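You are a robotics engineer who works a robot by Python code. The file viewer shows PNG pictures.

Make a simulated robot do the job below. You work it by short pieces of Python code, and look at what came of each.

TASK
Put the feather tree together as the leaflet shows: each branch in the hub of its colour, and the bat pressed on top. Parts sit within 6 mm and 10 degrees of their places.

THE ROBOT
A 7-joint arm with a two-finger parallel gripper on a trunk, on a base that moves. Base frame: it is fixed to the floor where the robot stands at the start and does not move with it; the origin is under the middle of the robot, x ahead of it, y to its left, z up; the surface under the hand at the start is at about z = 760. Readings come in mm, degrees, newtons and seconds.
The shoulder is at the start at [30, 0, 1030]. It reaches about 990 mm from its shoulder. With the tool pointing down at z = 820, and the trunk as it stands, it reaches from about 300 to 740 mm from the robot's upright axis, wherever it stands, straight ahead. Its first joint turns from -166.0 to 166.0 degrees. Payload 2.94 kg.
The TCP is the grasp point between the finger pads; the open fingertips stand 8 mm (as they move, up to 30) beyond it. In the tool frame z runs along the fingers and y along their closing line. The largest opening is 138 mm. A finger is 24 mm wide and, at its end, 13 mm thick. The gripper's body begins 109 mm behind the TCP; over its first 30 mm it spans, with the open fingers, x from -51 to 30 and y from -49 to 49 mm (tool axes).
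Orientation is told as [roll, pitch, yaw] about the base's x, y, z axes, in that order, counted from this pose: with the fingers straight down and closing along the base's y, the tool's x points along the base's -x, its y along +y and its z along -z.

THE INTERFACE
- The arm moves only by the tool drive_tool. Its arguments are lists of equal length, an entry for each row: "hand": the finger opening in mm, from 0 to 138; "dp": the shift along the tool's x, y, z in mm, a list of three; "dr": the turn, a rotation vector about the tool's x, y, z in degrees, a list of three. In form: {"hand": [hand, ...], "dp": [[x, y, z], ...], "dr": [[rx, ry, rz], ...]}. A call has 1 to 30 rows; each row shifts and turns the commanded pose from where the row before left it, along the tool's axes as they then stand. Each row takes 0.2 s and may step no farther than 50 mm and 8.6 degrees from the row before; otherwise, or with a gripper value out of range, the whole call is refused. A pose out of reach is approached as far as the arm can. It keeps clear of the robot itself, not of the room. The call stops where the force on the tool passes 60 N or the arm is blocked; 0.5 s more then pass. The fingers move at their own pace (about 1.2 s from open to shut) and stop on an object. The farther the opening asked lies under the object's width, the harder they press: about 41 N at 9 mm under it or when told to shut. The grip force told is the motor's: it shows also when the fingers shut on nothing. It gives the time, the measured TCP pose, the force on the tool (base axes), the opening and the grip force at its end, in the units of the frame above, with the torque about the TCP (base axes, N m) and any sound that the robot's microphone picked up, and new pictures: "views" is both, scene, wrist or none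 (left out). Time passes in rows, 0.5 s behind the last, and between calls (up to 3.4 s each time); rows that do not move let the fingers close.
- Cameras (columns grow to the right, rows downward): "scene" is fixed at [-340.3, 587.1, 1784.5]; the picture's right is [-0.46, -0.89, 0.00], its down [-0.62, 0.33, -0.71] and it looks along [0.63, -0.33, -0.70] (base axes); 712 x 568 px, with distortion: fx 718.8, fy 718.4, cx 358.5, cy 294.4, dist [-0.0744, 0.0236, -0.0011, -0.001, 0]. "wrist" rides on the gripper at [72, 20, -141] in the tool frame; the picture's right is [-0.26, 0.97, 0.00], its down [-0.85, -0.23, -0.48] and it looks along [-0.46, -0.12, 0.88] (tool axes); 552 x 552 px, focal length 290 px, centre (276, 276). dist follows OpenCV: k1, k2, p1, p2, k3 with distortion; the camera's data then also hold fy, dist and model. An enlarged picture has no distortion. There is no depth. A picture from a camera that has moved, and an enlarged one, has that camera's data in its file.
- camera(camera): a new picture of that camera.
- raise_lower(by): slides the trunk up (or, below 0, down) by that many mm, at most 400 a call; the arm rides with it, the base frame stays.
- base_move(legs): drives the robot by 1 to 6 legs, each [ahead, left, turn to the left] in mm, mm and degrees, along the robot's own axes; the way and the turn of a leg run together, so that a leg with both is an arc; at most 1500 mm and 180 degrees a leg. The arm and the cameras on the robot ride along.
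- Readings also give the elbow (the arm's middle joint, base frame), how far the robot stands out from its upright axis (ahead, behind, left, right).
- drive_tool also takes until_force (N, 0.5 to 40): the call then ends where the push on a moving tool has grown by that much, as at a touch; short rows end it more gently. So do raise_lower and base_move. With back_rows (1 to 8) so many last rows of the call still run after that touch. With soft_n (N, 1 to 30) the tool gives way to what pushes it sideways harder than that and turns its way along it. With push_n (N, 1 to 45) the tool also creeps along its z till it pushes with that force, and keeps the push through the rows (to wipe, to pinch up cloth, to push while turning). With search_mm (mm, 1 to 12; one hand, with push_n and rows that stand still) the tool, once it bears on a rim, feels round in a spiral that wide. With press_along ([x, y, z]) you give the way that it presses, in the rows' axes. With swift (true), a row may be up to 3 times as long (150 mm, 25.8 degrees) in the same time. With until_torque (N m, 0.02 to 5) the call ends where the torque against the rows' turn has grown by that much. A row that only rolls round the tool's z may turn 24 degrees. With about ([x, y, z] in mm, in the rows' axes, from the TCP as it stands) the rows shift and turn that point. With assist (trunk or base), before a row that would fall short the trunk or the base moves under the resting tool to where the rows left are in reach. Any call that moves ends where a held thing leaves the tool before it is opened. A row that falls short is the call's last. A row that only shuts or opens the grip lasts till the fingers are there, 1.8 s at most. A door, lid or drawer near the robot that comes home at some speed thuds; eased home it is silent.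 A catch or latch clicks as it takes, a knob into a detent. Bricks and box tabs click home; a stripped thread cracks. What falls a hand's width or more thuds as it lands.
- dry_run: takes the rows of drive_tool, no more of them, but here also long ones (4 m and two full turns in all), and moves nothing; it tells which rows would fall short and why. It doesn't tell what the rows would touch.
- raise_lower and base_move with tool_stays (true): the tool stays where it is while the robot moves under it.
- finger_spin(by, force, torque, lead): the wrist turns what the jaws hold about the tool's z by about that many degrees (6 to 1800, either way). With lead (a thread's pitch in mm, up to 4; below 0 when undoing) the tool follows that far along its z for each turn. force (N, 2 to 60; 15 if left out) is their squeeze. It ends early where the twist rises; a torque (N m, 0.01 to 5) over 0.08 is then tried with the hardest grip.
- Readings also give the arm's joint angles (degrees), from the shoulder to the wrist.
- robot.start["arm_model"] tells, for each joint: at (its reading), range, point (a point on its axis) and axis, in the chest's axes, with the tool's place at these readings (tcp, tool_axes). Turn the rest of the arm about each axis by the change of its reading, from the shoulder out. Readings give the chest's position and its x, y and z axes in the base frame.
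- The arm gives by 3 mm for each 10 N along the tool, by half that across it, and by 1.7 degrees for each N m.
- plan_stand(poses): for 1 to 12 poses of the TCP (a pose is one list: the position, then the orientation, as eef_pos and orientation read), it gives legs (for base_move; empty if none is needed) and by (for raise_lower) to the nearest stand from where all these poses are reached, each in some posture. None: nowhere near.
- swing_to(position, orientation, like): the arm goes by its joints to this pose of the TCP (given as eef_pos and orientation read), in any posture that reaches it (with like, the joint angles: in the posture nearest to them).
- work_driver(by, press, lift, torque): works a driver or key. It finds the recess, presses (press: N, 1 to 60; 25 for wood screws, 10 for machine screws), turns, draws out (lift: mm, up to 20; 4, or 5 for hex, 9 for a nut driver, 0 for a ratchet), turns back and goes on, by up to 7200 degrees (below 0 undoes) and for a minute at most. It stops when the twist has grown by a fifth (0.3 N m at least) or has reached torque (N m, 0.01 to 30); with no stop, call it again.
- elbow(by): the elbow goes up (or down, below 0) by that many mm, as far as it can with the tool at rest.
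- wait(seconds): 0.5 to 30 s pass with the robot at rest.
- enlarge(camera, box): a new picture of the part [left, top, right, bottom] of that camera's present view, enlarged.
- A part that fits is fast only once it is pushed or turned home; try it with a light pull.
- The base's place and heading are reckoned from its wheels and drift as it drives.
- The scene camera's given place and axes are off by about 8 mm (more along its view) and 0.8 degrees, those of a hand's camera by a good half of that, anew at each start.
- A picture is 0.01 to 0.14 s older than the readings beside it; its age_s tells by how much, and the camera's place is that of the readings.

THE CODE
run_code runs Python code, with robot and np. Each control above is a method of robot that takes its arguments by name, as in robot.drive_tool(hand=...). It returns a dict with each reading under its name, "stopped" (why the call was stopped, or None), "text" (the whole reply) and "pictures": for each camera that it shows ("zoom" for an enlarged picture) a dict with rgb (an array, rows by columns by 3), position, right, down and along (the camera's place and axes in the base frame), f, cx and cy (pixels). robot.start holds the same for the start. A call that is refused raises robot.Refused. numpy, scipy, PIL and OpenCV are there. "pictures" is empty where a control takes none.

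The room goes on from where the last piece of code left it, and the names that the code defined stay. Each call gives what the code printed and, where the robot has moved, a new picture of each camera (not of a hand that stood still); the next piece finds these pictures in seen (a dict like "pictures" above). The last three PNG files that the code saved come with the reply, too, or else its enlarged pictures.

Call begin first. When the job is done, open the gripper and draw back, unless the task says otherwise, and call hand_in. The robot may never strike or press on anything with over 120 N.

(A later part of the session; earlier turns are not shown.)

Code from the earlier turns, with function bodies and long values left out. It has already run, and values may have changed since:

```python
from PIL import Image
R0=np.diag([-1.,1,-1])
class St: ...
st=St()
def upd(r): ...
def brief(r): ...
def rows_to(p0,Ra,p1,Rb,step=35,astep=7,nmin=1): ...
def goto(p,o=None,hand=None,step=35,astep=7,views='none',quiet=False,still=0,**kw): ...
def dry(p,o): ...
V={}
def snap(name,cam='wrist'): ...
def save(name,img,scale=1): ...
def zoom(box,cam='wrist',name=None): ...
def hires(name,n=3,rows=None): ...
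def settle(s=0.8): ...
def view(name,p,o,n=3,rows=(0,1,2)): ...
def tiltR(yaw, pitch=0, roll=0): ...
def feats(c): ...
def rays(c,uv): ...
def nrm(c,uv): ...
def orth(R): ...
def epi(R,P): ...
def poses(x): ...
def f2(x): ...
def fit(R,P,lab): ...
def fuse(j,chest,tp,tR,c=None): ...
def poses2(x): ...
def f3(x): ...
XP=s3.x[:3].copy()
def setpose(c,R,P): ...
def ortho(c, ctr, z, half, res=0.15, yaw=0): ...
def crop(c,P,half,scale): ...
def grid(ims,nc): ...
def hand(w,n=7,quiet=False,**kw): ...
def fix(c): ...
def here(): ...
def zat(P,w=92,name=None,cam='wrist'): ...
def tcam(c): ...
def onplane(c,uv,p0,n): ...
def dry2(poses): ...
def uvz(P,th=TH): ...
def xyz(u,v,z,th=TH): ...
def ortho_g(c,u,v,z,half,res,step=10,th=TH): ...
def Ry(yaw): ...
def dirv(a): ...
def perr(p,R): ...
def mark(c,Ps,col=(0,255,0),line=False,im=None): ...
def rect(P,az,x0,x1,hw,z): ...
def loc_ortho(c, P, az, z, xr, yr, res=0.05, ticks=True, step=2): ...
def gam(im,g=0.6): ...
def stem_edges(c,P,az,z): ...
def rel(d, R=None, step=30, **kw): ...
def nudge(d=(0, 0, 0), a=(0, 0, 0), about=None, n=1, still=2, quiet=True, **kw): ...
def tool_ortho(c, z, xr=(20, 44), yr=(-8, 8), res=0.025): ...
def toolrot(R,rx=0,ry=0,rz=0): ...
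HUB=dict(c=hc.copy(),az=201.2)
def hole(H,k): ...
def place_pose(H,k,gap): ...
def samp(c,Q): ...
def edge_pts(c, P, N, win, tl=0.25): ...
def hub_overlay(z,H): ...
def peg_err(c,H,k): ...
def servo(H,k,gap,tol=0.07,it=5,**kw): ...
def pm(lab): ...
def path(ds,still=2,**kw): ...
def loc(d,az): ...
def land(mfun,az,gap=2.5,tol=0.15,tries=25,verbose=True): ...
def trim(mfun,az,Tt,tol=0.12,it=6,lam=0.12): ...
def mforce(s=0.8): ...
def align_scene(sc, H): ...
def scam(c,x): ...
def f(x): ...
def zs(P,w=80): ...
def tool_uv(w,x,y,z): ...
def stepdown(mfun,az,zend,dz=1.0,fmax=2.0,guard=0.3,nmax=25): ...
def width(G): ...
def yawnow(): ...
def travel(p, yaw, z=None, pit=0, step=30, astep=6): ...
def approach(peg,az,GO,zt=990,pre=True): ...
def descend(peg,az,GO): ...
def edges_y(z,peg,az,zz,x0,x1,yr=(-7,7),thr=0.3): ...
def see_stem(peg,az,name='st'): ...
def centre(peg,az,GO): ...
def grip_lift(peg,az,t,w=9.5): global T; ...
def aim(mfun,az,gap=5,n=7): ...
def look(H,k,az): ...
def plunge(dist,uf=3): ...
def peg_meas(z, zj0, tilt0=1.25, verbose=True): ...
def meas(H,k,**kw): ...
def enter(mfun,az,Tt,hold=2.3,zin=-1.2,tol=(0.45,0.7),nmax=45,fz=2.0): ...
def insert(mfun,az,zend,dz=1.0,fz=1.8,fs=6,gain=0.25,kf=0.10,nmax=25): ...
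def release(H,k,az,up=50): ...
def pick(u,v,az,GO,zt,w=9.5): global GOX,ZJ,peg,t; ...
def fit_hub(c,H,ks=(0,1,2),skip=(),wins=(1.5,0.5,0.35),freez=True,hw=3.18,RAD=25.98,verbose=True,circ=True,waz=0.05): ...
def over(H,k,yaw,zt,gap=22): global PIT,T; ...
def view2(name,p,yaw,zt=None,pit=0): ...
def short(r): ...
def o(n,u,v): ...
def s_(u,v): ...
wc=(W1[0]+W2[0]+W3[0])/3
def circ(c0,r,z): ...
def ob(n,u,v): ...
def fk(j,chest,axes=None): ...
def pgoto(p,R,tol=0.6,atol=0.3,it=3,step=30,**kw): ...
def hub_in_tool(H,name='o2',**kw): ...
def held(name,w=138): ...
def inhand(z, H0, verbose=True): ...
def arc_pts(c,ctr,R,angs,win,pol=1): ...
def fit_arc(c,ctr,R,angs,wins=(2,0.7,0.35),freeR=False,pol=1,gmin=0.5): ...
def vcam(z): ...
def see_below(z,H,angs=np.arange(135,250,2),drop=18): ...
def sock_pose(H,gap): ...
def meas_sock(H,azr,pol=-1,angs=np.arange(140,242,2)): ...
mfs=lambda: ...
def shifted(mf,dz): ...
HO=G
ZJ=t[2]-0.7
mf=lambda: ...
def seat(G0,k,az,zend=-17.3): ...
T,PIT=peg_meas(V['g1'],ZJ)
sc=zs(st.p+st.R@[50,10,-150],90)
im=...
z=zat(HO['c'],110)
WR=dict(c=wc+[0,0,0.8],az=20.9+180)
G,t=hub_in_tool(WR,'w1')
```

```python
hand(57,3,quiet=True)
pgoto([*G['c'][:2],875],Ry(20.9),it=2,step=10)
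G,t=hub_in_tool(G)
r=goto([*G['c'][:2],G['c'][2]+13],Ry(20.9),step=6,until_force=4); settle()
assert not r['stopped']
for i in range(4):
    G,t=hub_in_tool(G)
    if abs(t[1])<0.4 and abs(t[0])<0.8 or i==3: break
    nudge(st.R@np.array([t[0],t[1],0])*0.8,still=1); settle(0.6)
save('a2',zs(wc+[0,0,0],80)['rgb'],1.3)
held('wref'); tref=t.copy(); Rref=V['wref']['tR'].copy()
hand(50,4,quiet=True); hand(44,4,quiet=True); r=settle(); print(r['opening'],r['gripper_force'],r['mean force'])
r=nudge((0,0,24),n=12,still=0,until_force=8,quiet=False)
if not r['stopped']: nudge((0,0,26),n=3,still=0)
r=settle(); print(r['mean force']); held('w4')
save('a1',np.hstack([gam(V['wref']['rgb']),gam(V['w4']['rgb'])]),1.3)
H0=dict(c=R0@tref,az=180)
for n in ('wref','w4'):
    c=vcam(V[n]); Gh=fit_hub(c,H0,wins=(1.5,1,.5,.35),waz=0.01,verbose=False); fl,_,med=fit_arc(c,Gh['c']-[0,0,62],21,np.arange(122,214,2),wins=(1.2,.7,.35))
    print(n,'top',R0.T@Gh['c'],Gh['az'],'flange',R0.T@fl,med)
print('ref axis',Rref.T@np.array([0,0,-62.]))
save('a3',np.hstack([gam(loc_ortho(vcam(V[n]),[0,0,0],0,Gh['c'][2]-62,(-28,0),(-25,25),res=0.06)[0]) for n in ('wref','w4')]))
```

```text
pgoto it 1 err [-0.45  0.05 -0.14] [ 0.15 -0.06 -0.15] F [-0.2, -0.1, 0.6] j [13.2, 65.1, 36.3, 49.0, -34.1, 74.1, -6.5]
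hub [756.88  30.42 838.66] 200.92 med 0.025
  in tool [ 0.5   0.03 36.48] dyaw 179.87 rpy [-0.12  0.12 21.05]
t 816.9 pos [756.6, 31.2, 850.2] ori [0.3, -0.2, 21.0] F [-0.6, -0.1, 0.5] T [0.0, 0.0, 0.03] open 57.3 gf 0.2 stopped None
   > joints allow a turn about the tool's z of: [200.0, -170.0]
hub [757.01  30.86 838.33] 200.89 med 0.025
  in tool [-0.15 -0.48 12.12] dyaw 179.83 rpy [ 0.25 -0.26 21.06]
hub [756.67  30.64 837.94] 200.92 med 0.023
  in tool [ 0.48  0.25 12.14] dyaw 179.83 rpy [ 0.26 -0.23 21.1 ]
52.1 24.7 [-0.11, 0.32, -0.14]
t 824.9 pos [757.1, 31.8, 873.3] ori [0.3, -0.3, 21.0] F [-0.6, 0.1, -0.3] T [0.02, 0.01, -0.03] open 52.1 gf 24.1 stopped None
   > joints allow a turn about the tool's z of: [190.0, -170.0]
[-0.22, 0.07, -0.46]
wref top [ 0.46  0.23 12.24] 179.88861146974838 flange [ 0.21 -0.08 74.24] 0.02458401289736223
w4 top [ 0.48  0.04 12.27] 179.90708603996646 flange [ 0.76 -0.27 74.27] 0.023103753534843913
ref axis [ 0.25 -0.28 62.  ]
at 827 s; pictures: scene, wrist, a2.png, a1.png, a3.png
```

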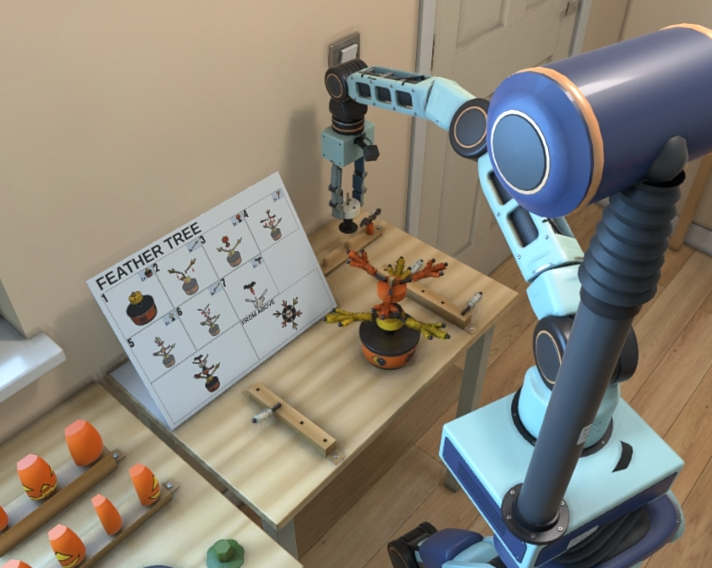

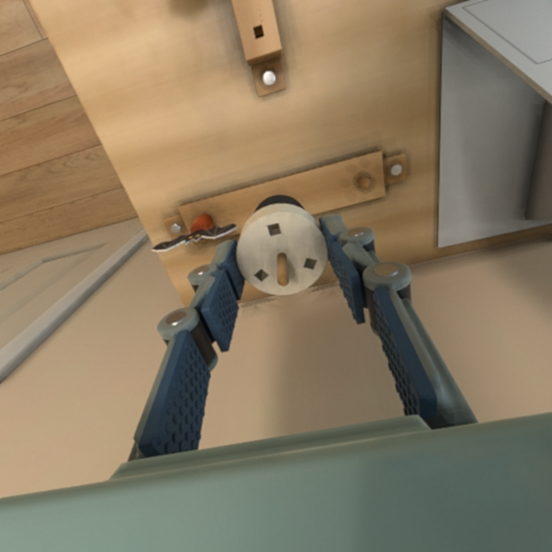

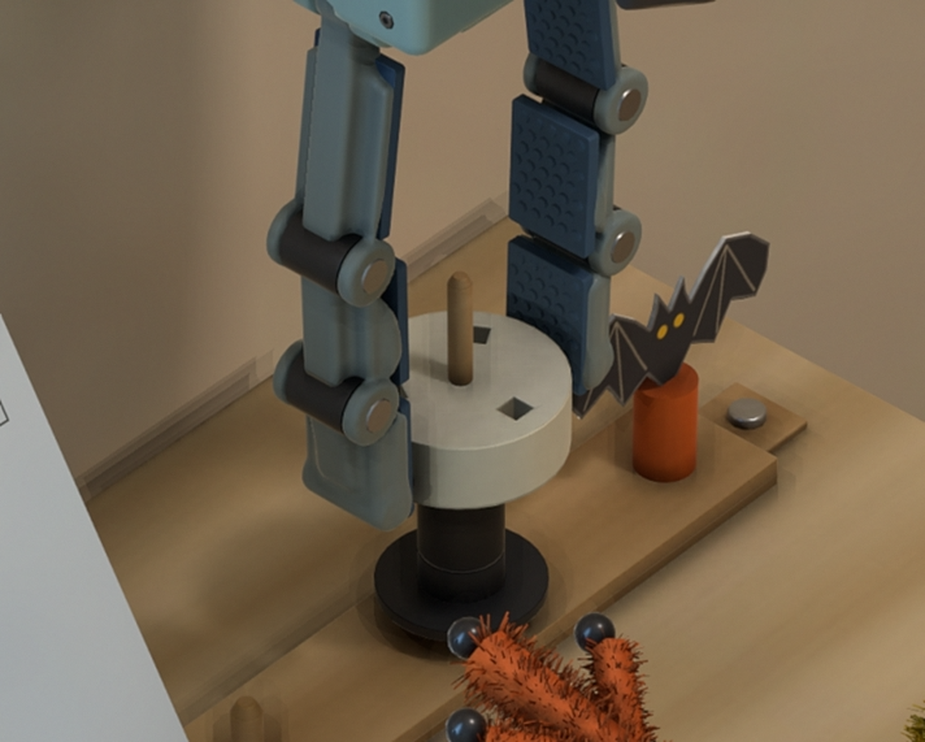

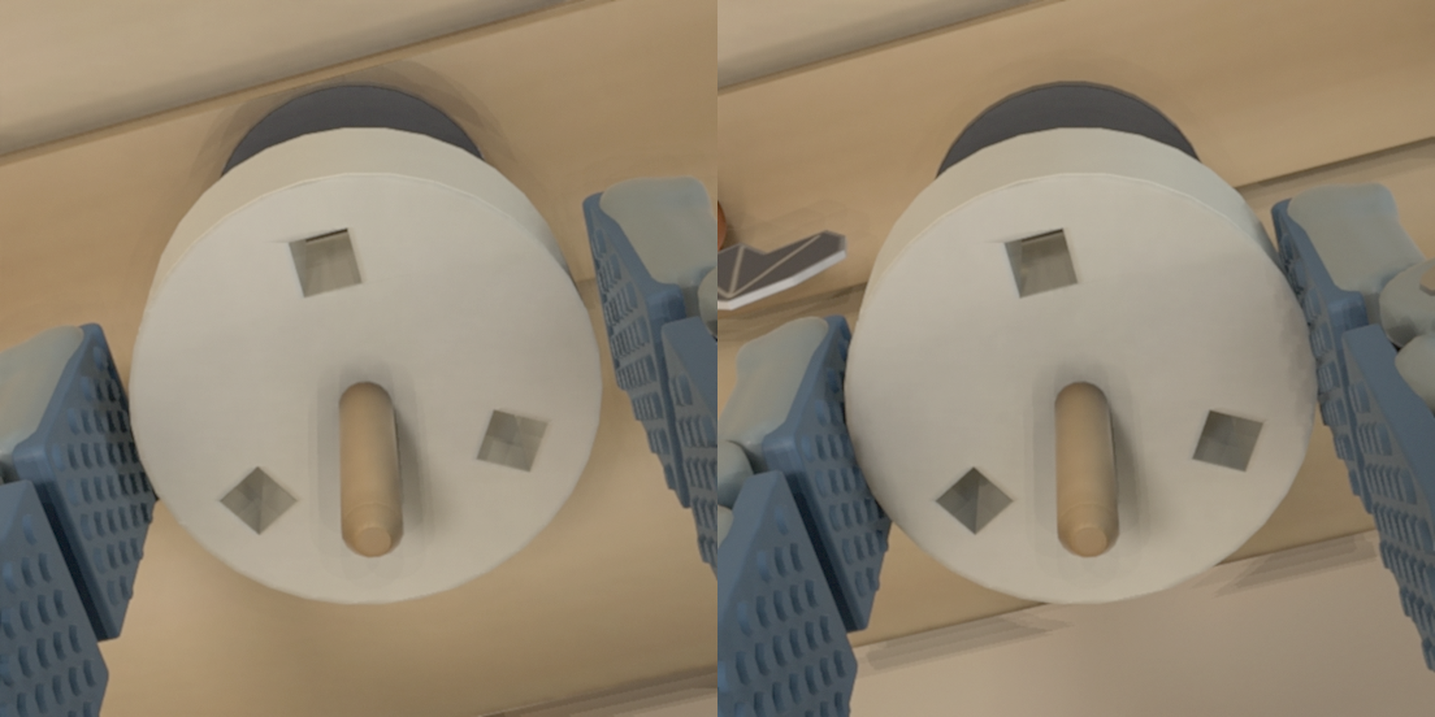

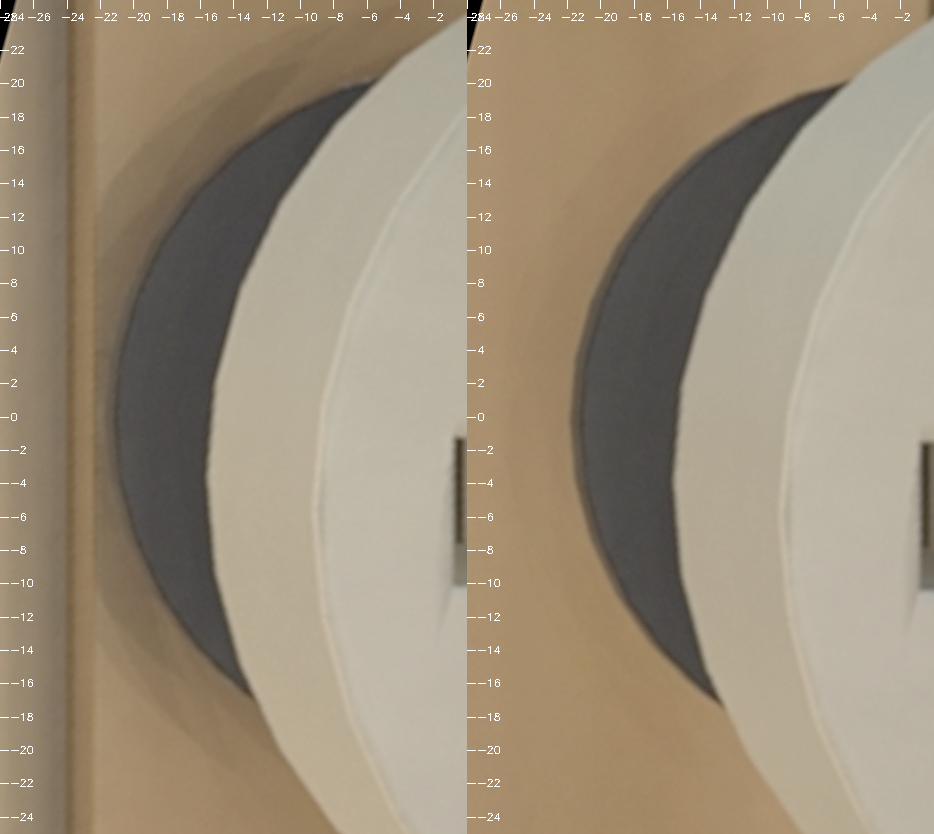

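```python
TS=np.array([0.62,-0.25,82.3]); AZO=-0.1
nudge((0,0,35),n=3,still=0); settle(0.5)
travel(xyz(640,-235,960),21,z=960,step=20)
travel([*(HUB['c']+dirv(21)*45)[:2],1075],21,z=1075,step=20)
z=zat(HO['c'],110,'y1'); GY=fit_hub(z,HO,ks=(),wins=(2.5,1,.5,.35)); save('a3',hub_overlay(z,GY),1.3)
GY['az']=21.0
def sock_pose(H,gap): 
    R=Ry(H['az']-AZO); return H['c']+[0,0,gap]-R@TS,R
p,R=sock_pose(GY,45); pgoto(p,R,it=1,step=10)
p,R=sock_pose(GY,28); pgoto(p,R,it=2,step=10)
mfs=lambda:meas_sock(GY,21.0-AZO,pol=[-1,1,0],angs=np.arange(150,236,2))
d,a,ct=mfs(); print(loc(d,21),a,ct)
z=V['ys']; im=mark(z,circ(ct,26,ct[2]),(0,255,0),True);im=mark(z,circ(ct,26,ct[2]+18),(0,0,255),True,im); save('a1',im,1.6)
sc=zs(GY['c']+[0,0,25]); P=z['tp']+z['tR']@(TS-[0,0,8])-[0,0,GY['c'][2]-935.1]
im=mark(sc,circ(ct,26,935.1),(0,0,255),True); im=mark(sc,circ(P,21,P[2]+1.8),(255,255,0),True,im); save('a2',im,1.5)
```

```text
pgoto it 0 err [ 0.55  1.9  -0.48] [-0.   -0.28 -0.13] F [0.4, 0.0, -0.4] j [23.8, 46.7, 39.8, 72.3, -29.4, 71.4, -4.8]
pgoto it 0 err [ 0.56 -0.3  -1.3 ] [-0.39  0.11 -0.09] F [0.4, -0.5, -0.6] j [33.4, 11.4, 52.3, 103.8, -9.3, 69.2, 0.6]
hub [454.3   97.91 935.85] 20.89 med 0.02
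pgoto it 0 err [-1.82  1.38  0.46] [-0.07  0.02 -0.01] F [1.0, 1.1, -0.3] j [38.3, 3.0, 51.4, 112.8, -2.5, 65.4, -7.0]
pgoto it 1 err [-0.65 -0.02 -0.82] [ 0.34 -0.18 -0.01] F [-0.9, 1.1, -1.4] j [37.2, 4.4, 51.5, 114.4, -4.2, 63.2, -5.0]
[-0.19 -0.43 28.83] [-0.34  0.18  0.01] [454.72  97.92 917.85]
at 844 s; pictures: scene, wrist, a3.png, a1.png, a2.png
```

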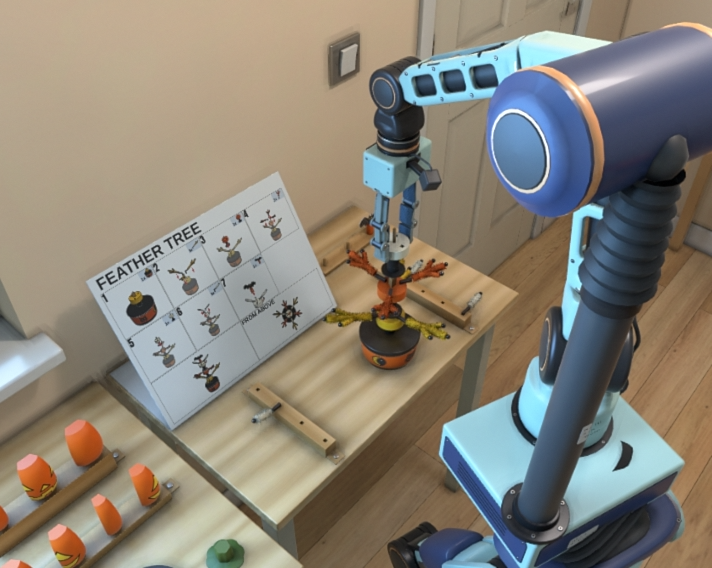

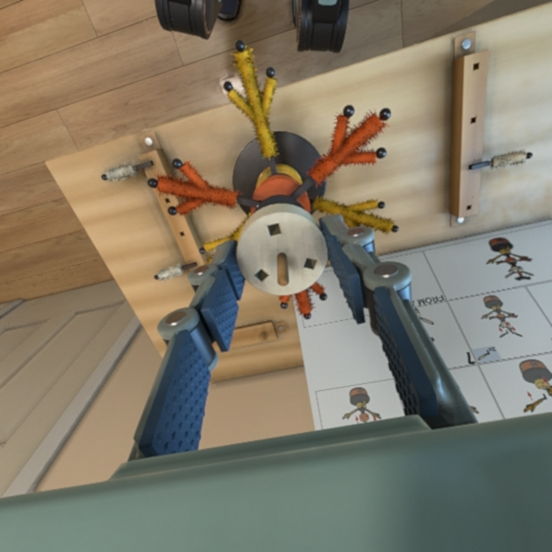

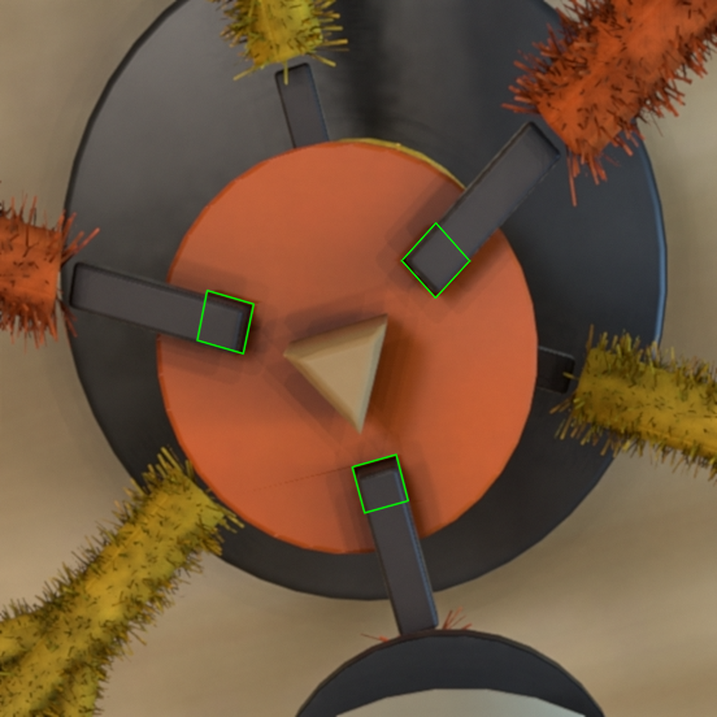

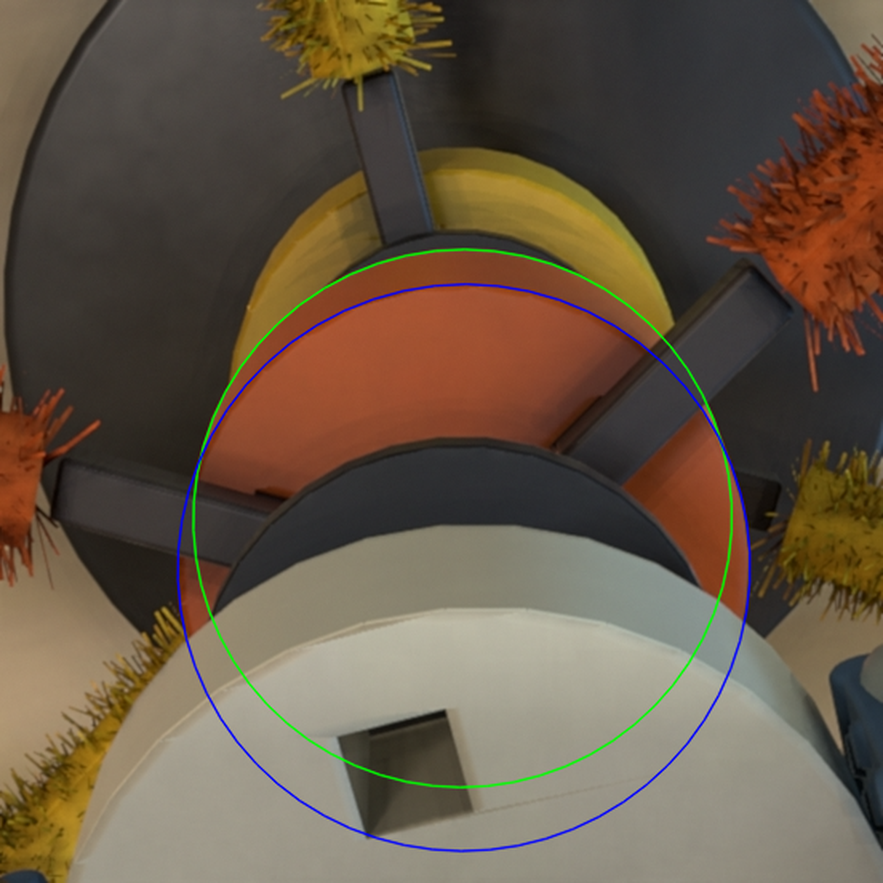

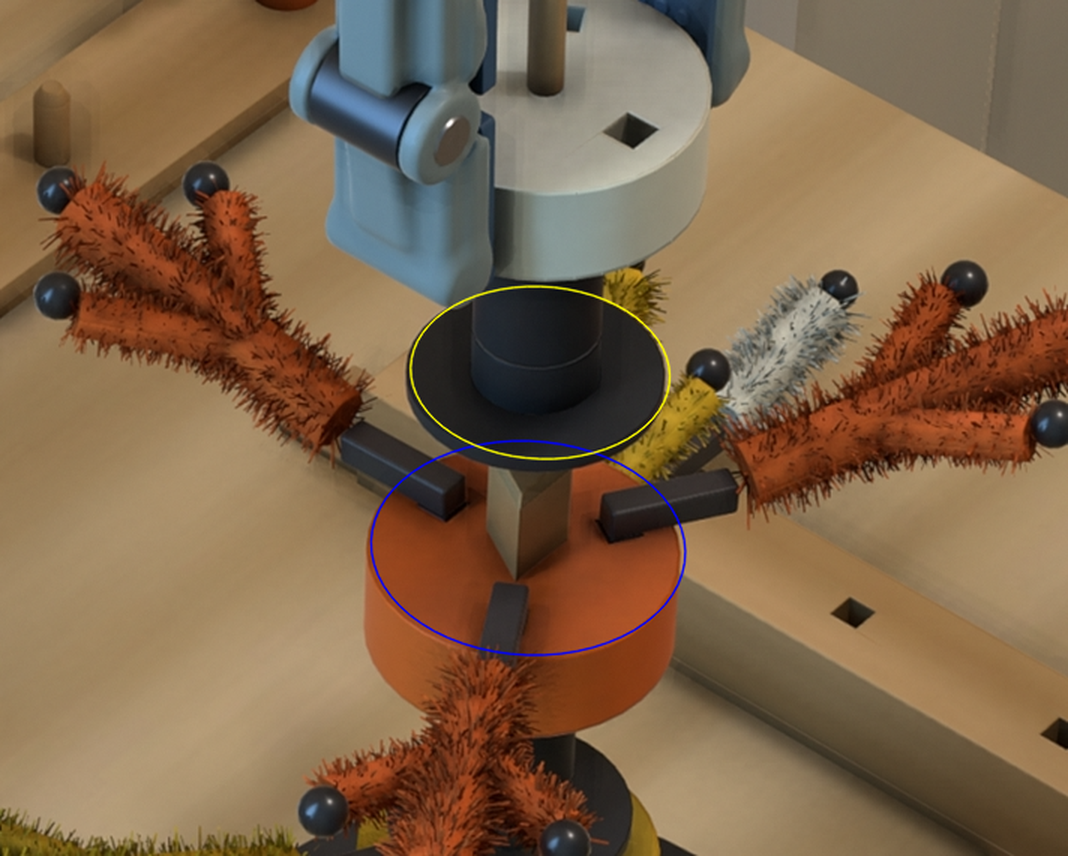

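```python
res=enter(shifted(mfs,17),21,TS,tol=(0.5,0.5),zin=-2.5,fz=3); print(res)
if res[0]=='in':
    def mfs2():
        d,a,ct=mfs(); e=(ct-np.array([454.6,98.3,0]))*[1,1,0]; return d+0.8*e*(np.linalg.norm(e)>0.7),a,ct
    print(insert(mfs2,21,-2.5,fz=5,fs=4,gain=0.25,kf=0.18))
save('a1',zs(GY['c']+[0,0,25])['rgb'],1.3); held('w5'); save('a2',np.hstack([gam(V['w4']['rgb']),gam(V['w5']['rgb'])]))
```

```text
e [-0.18 -0.43 11.83] rot [-0.26  0.29  0.01] F [ 0.47  0.15 -0.05]
  e [-0.25  0.67  5.66] rot [-0.2   0.29 -0.06] F [ 0.31  0.04 -0.2 ]
  e [-0.31  0.68  3.37] rot [-0.22  0.28 -0.01] F [-0.1  -0.23 -0.5 ]
  e [-0.3   0.68  3.37] rot [-0.22  0.28 -0.01] F [ 0.23  0.02 -0.43]
  e [-0.98  0.03  3.01] rot [-0.25  0.32  0.03] F [-0.43  0.11  0.26]
  e [-0.96  0.04  3.03] rot [-0.25  0.32  0.03] F [-0.27 -0.15 -0.48]
  e [ 0.49 -0.83  2.99] rot [-0.22  0.3  -0.01] F [ 0.22 -0.07 -0.36]
  e [ 0.48 -0.82  2.99] rot [-0.22  0.3  -0.01] F [-0.24 -0.3  -0.54]
  e [ 1.3 -0.2  2.5] rot [-0.19  0.31 -0.  ] F [-0.01 -0.39 -0.21]
  e [-0.44  0.14  3.09] rot [-0.25  0.31 -0.02] F [-0.14  0.1  -0.3 ]
  e [-0.39  0.11  1.71] rot [-0.23  0.33  0.  ] F [-0.25  0.24 -0.42]
  e [-1.07  0.87  0.7 ] rot [-0.23  0.28 -0.01] F [ 0.15  0.24 -0.36]
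  e [-0.34  0.08 -0.36] rot [-0.24  0.33  0.01] F [-0.21  0.03 -0.3 ]
  e [ 0.38  0.75 -0.28] rot [-0.24  0.32  0.04] F [-0.19  0.11 -0.56]
  e [-0.43  0.05 -0.18] rot [-0.23  0.28 -0.06] F [-0.17  0.2  -0.51]
  e [-0.43  0.07 -0.18] rot [-0.23  0.28 -0.06] F [ 0.22 -0.07 -0.18]
  e [ 0.42  0.65 -1.63] rot [-0.21  0.3  -0.  ] F [ 0.24 -0.32 -0.44]
  e [ 0.42 -0.62 -1.96] rot [-0.24  0.32  0.04] F [-0.28  0.1  -0.31]
  e [-0.29 -0.01 -1.85] rot [-0.2   0.28 -0.01] F [ 0.13  0.22 -0.44]
  e [ 0.37  0.44 -2.72] rot [-0.24  0.31 -0.04] F [ 0.21  0.21 -0.47]
('in', array([ 0.37,  0.44, -2.72]))
  down [-0.2  -0.03 13.02] rot [-0.18  0.29 -0.07] F [ 0.14 -0.15 -0.26] gf 24.2
  down [-0.2  -0.03 13.02] rot [-0.18  0.29 -0.07] F [-0.24 -0.07 -0.49] gf 23.9
  down [-0.18 -0.03 11.22] rot [-0.18  0.3  -0.07] F [-0.06  0.07 -0.19] gf 23.8
  down [-0.18 -0.03 11.22] rot [-0.18  0.3  -0.07] F [-0.04 -0.23 -0.26] gf 24.1
  down [-0.16 -0.03 10.02] rot [-0.2   0.3  -0.02] F [-0.25 -0.15 -0.31] gf 24.5
  down [-0.18 -0.02  9.1 ] rot [-0.17  0.32  0.01] F [-0.09  0.   -0.48] gf 24.5
  down [-0.16 -0.01  7.76] rot [-0.25  0.3  -0.05] F [ 0.08  0.09 -0.26] gf 23.9
  down [-0.21 -0.    6.97] rot [-0.24  0.27 -0.01] F [ 0.12  0.26 -0.42] gf 23.5
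  down [-0.23  0.01  5.98] rot [-0.24  0.25  0.02] F [ 0.34  0.24 -0.24] gf 23.9
  down [0.37 0.36 4.22] rot [-0.22  0.27  0.  ] F [ 0.07  0.12 -0.28] gf 24.6
  down [0.39 0.35 3.11] rot [-0.21  0.35  0.06] F [-0.29  0.03 -0.46] gf 24.1
  down [0.34 0.35 2.2 ] rot [-0.2   0.34 -0.05] F [-0.06 -0.1  -0.41] gf 24.3
  down [-0.11 -0.05  2.13] rot [-0.26  0.28 -0.  ] F [ 0.2   0.27 -0.15] gf 23.4
  down [-0.63  0.09  0.79] rot [-0.19  0.34  0.03] F [ 0.03  0.67 -0.2 ] gf 24.3
  down [0.31 0.36 0.06] rot [-0.25  0.31 -0.02] F [ 0.38 -0.16  0.05] gf 24.0
  down [ 1.26  0.14 -0.19] rot [-0.1   0.37  0.01] F [-0.38  0.47  2.5 ] gf 23.6
  down [ 1.15  0.1  -0.36] rot [-0.13  0.24  0.02] F [-0.16  0.49  4.96] gf 24.0
  down [ 0.28  0.17 -0.49] rot [-0.04  0.11 -0.03] F [-0.16  0.63  7.41] gf 24.3
('force', array([ 0.28,  0.17, -0.49]))
at 888 s; pictures: scene, wrist, a1.png, a2.png
```

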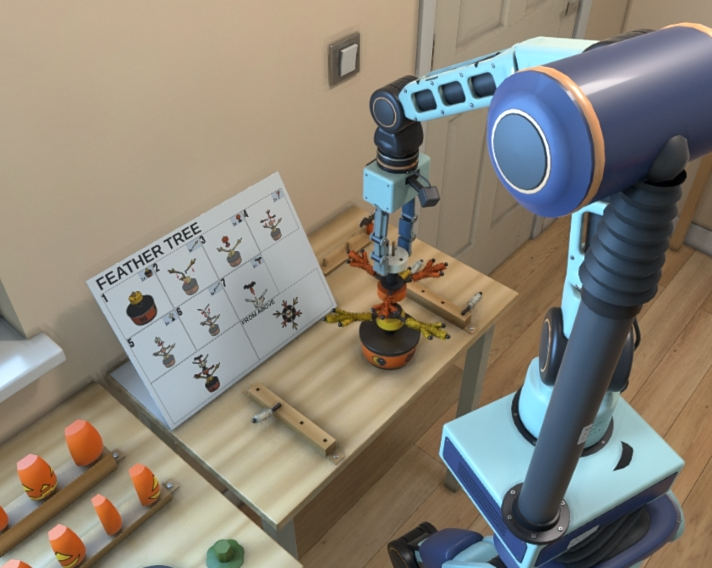

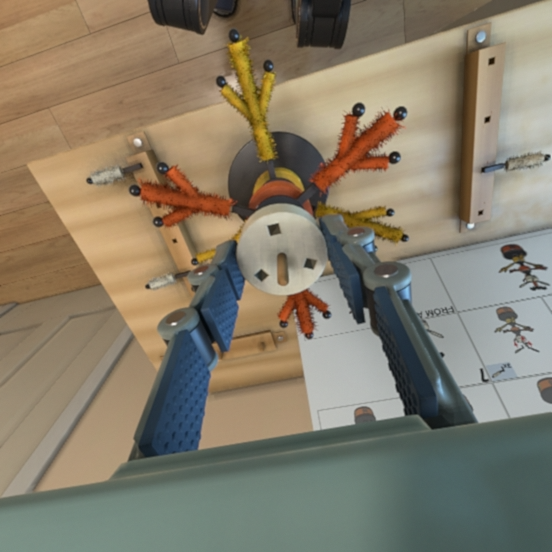

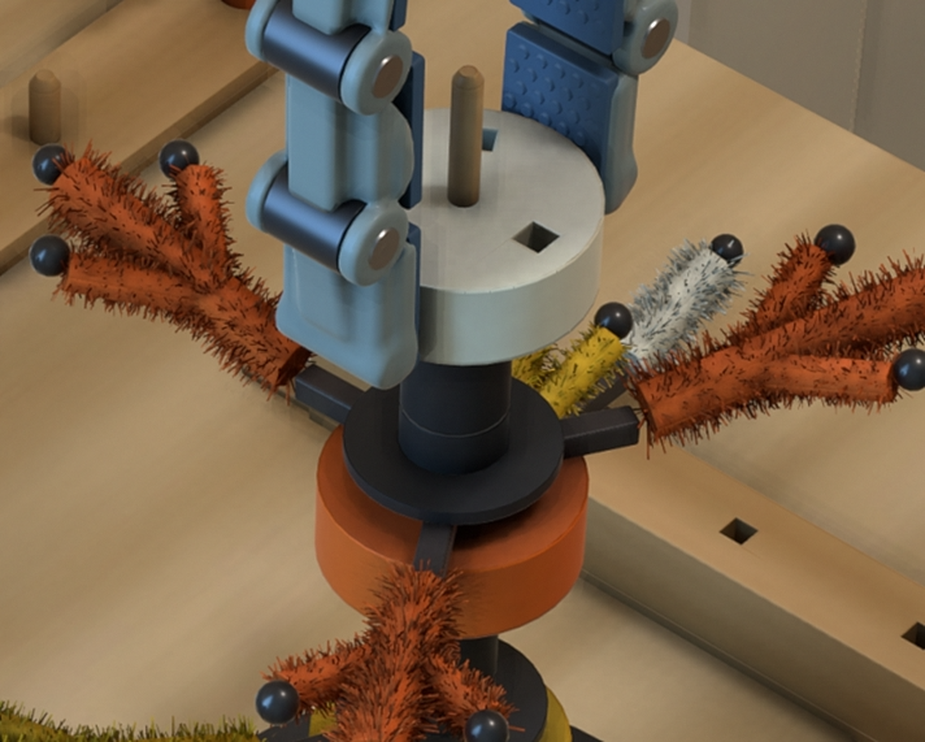

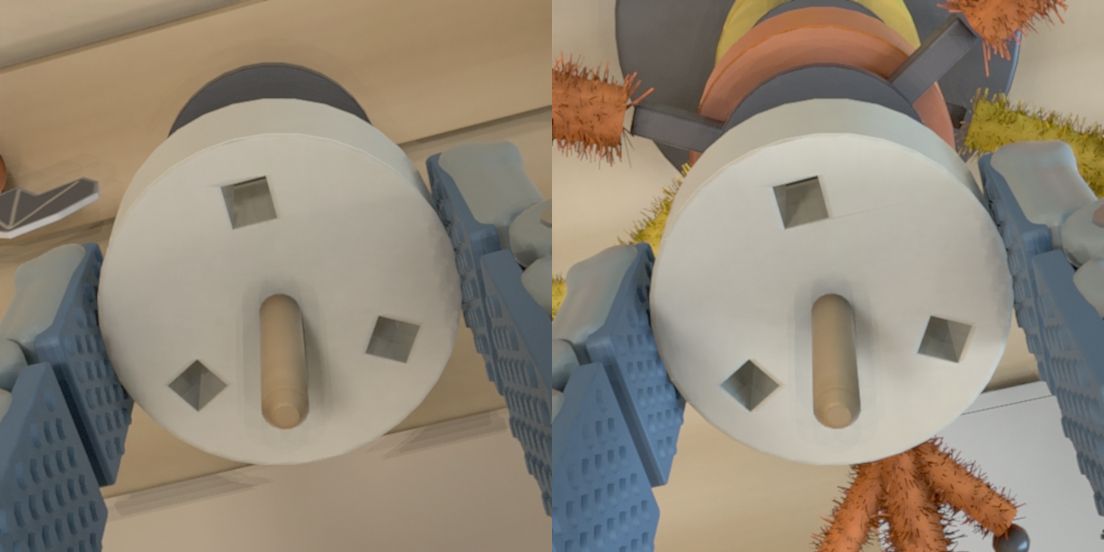

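```python
nudge((0,0,2),still=1); print(mforce())
hand(56,4,quiet=True); hand(70,3,quiet=True)
r=nudge((0,0,65),n=6,until_force=5,still=0); settle()
HW=dict(c=HUB['c']+[0,0,140.5],az=201.0)
z=zat(HW['c'],110); G=fit_hub(z,HW,wins=(3,1.5,.5,.35),waz=0.01); HW=G
save('a1',hub_overlay(z,G),1.3); sc=zs(HUB['c']+[0,0,90],120); im=hub_overlay(sc,dict(c=HUB['c']+[0,0,140],az=G['az']))
tips=[HUB['c']+dirv(a)*102+[0,0,70+21.8] for a in (21,141,-99)]
save('a2',mark(sc,tips,(0,255,0),False,im),1.3)
z=zat(tips[2],110); save('a3',mark(z,tips),1.2)
```

```text
[0.22 0.61 2.6 ]
hub [ 454.97   98.43 1006.1 ] 200.98 med 0.025
at 896 s; pictures: scene, wrist, a1.png, a2.png, a3.png
```

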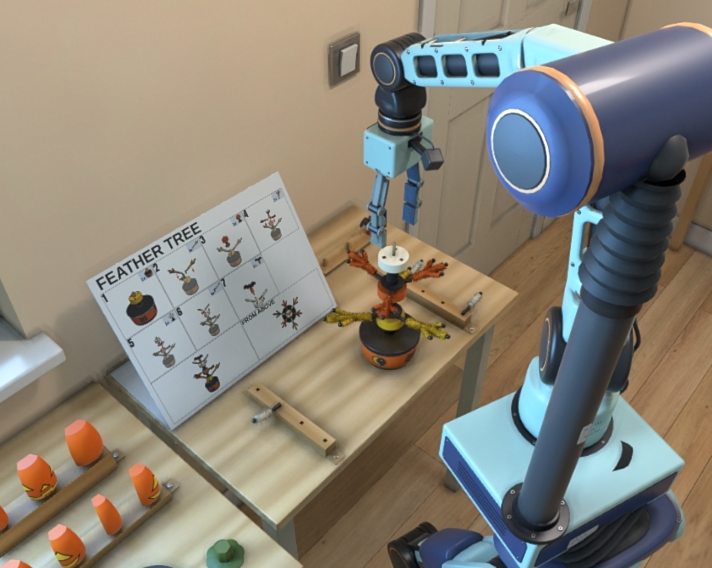

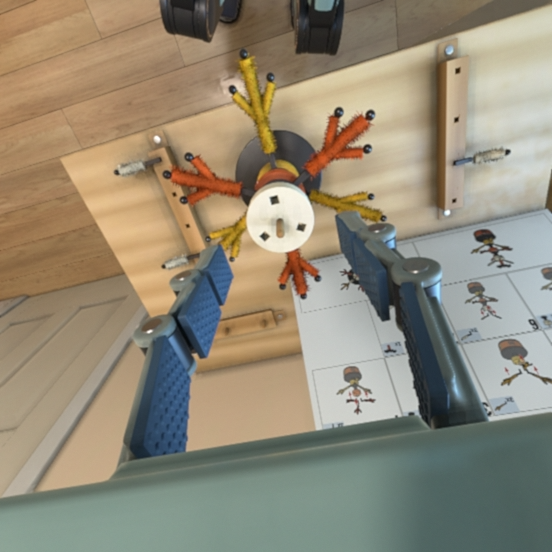

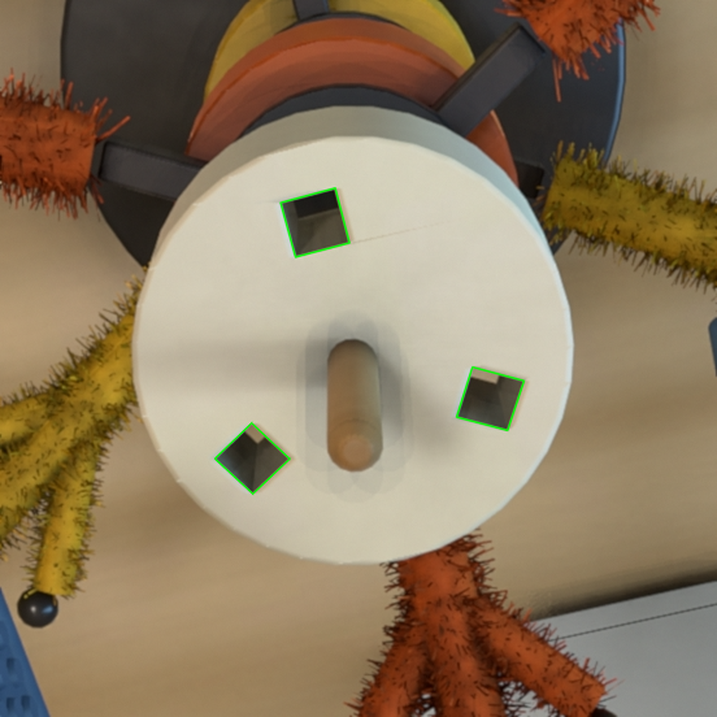

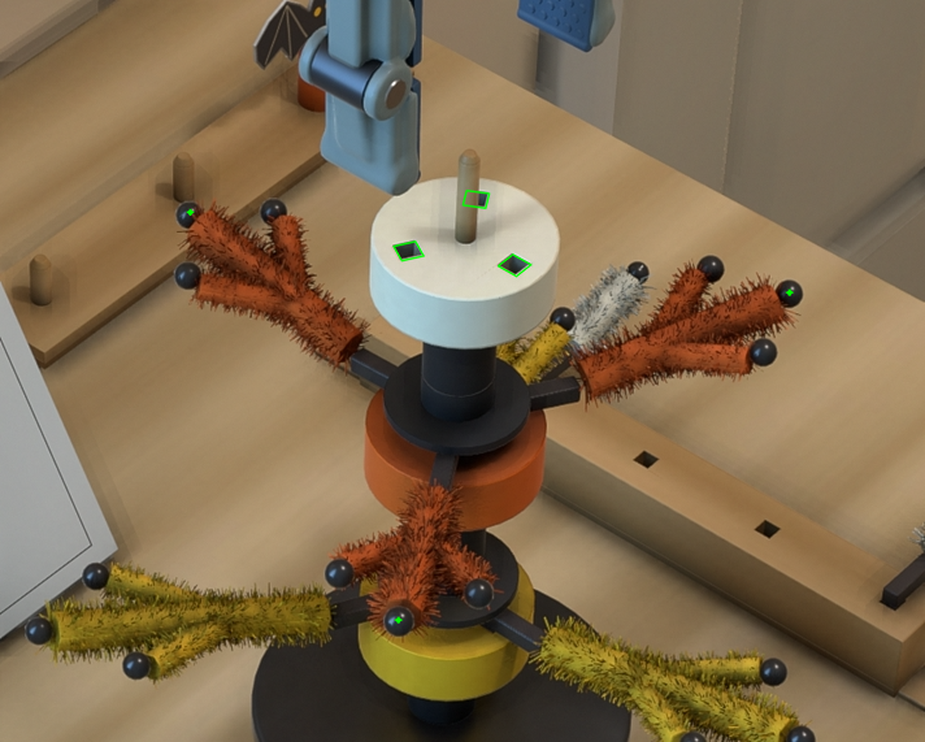

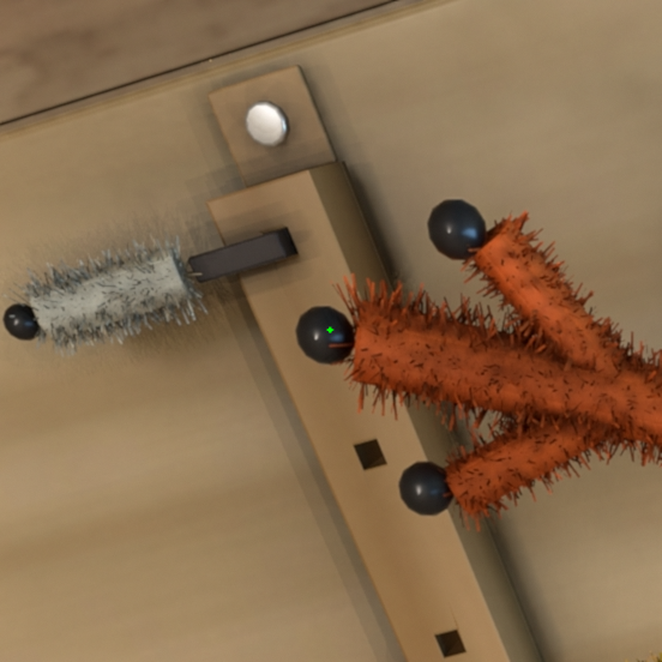

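```python
hand(32,5,quiet=True)
pick(508.6,173,110.9,34,1100)
T,PIT=peg_meas(V['g1'],ZJ)
assert abs(PIT)<4 and st.p[2]>830
KS=(0,1,2)
G=over(HW,2,81,1100)
```

```text
pgoto it 0 err [ 2.17 -2.3  -1.18] [ 0.08 -0.19 -0.2 ] F [-0.8, -0.3, -0.7] j [-10.4, 45.7, 51.2, 107.2, -46.0, 50.7, -26.3]
hole back -2.03 sides 3.51 -3.31 hole in tool [35.76 -1.22 65.38]
pgoto it 0 err [-0.14  1.31  0.85] [ 0.08 -0.16  0.34] F [-0.1, -0.6, -0.6] j [-11.5, 47.3, 48.9, 107.6, -47.7, 48.4, -24.9]
hole back -4.69 sides 2.43 -3.83 hole in tool [35.18  1.11 20.48]
hole back -3.41 sides 3.25 -3.03 hole in tool [34.61 -0.38 20.02]
open 11.3 gf 3.6 F [-0.04, 0.06, 0.19]
t 917.0 pos [399.6, 378.1, 819.7] ori [-0.2, -0.2, 111.1] F [0.1, -1.1, 0.9] T [0.02, 0.0, 0.0] open 11.3 gf 4.0 stopped stopped in row 10: the force on the tool changed by as much as was asked; the commanded pose now lies on the row's line, as far along as the tool got
   > joints allow a turn about the tool's z of: [280.0, -160.0]
   > stopped in row 10: the force on the tool changed by as much as was asked; the commanded pose now lies on the row's line, as far along as the tool got
T [34.78 -0.38 34.32] open 11.3 gf 3.5
peg: joint 37.26 tip 40.78 ylo -3.32 -> tilt 3.20 [35.59  0.06 33.14]
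Traceback (most recent call last):
  File "code88", line 5, in <module>
    assert abs(PIT)<4 and st.p[2]>830
           ^^^^^^^^^^^^^^^^^^^^^^^^^^
AssertionError
at 918 s; pictures: scene, wrist, a1.png, a2.png, a3.png
```

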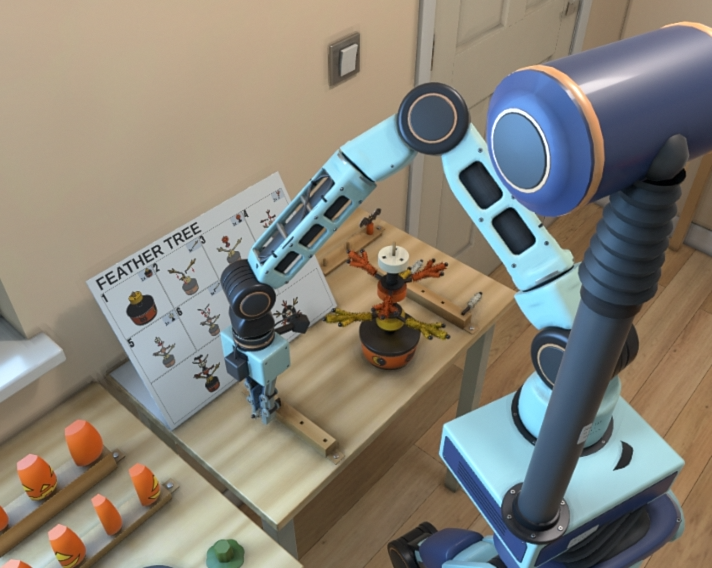

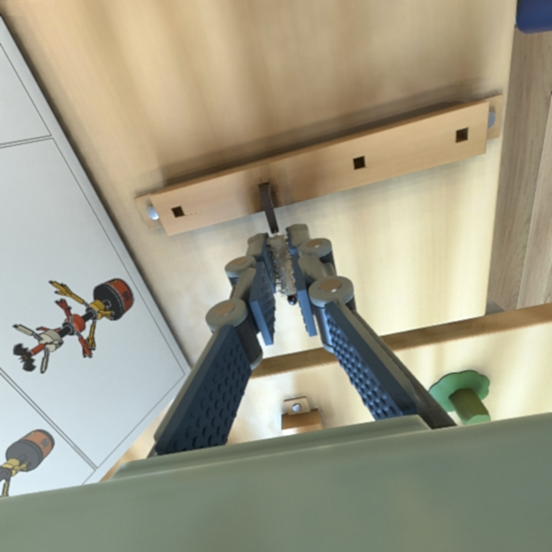

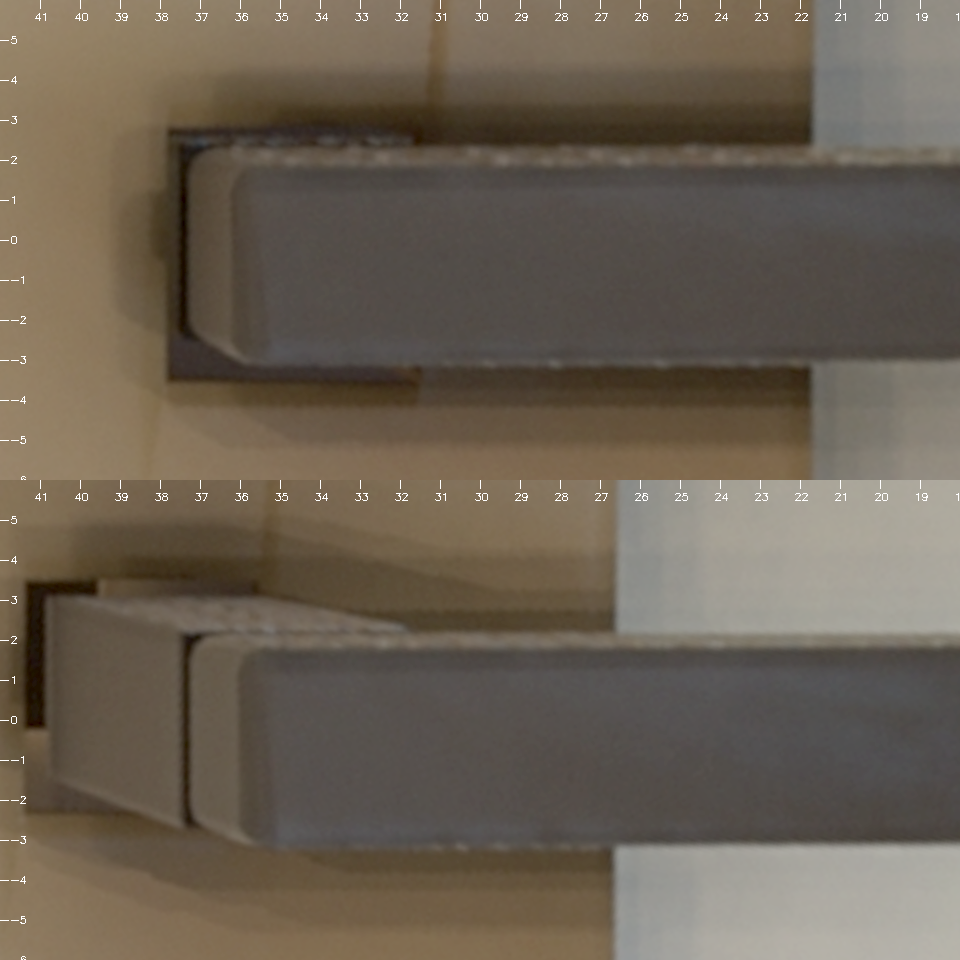

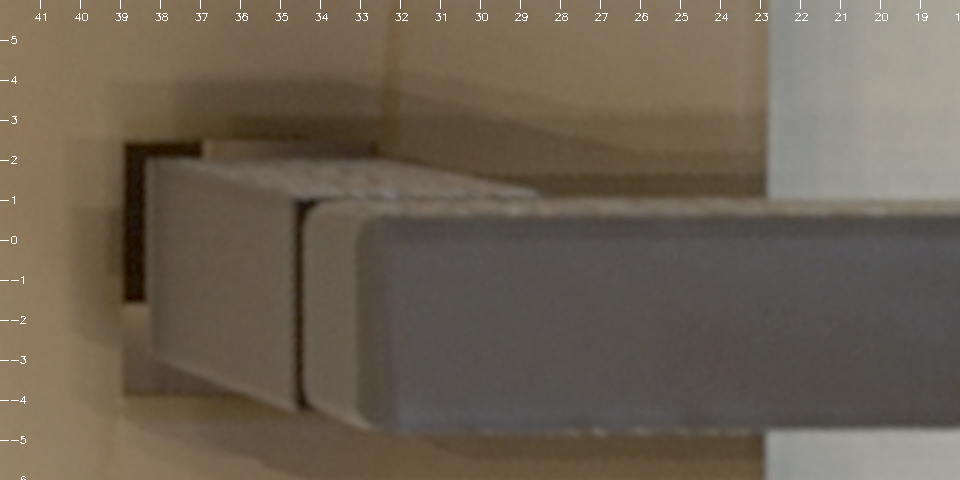

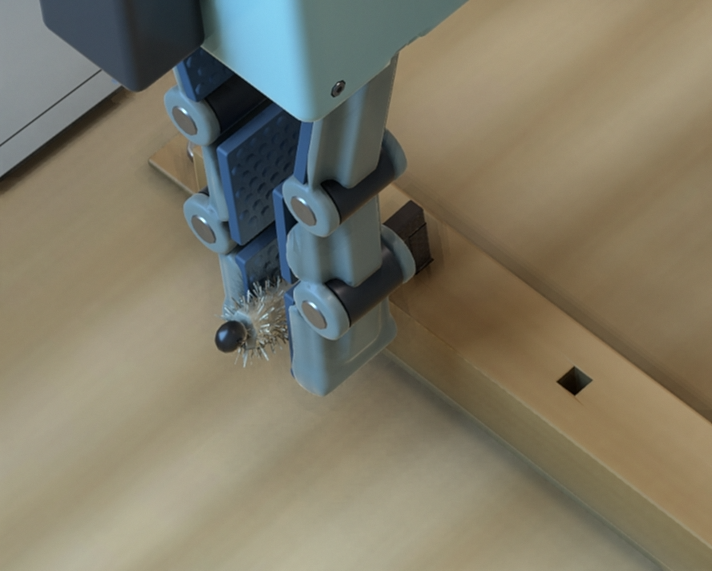

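```python
print(mforce())
r=nudge((0,0,20),n=8,still=0,quiet=False); settle()
z=zat(st.p+st.R@[25,0,22],92,'g1'); T,PIT=peg_meas(z,ZJ)
save('a1',np.vstack([tool_ortho(z,T[2],xr=(20,44),yr=(-6,6)),tool_ortho(z,T[2]-15,xr=(20,44),yr=(-6,6))]))
save('a2',zs(st.p+st.R@[15,0,25])['rgb'],1.3)
```

```text
[-0.08  0.15  0.14]
t 920.4 pos [399.8, 376.9, 838.5] ori [-0.2, -0.3, 111.1] F [0.1, 0.4, -1.1] T [0.03, -0.01, 0.0] open 11.3 gf 3.7 stopped None
   > joints allow a turn about the tool's z of: [280.0, -160.0]
peg: joint 37.26 tip 41.66 ylo -3.20 -> tilt 6.61 [36.88  0.41 31.08]
at 921 s; pictures: scene, wrist, a1.png, a2.png
```

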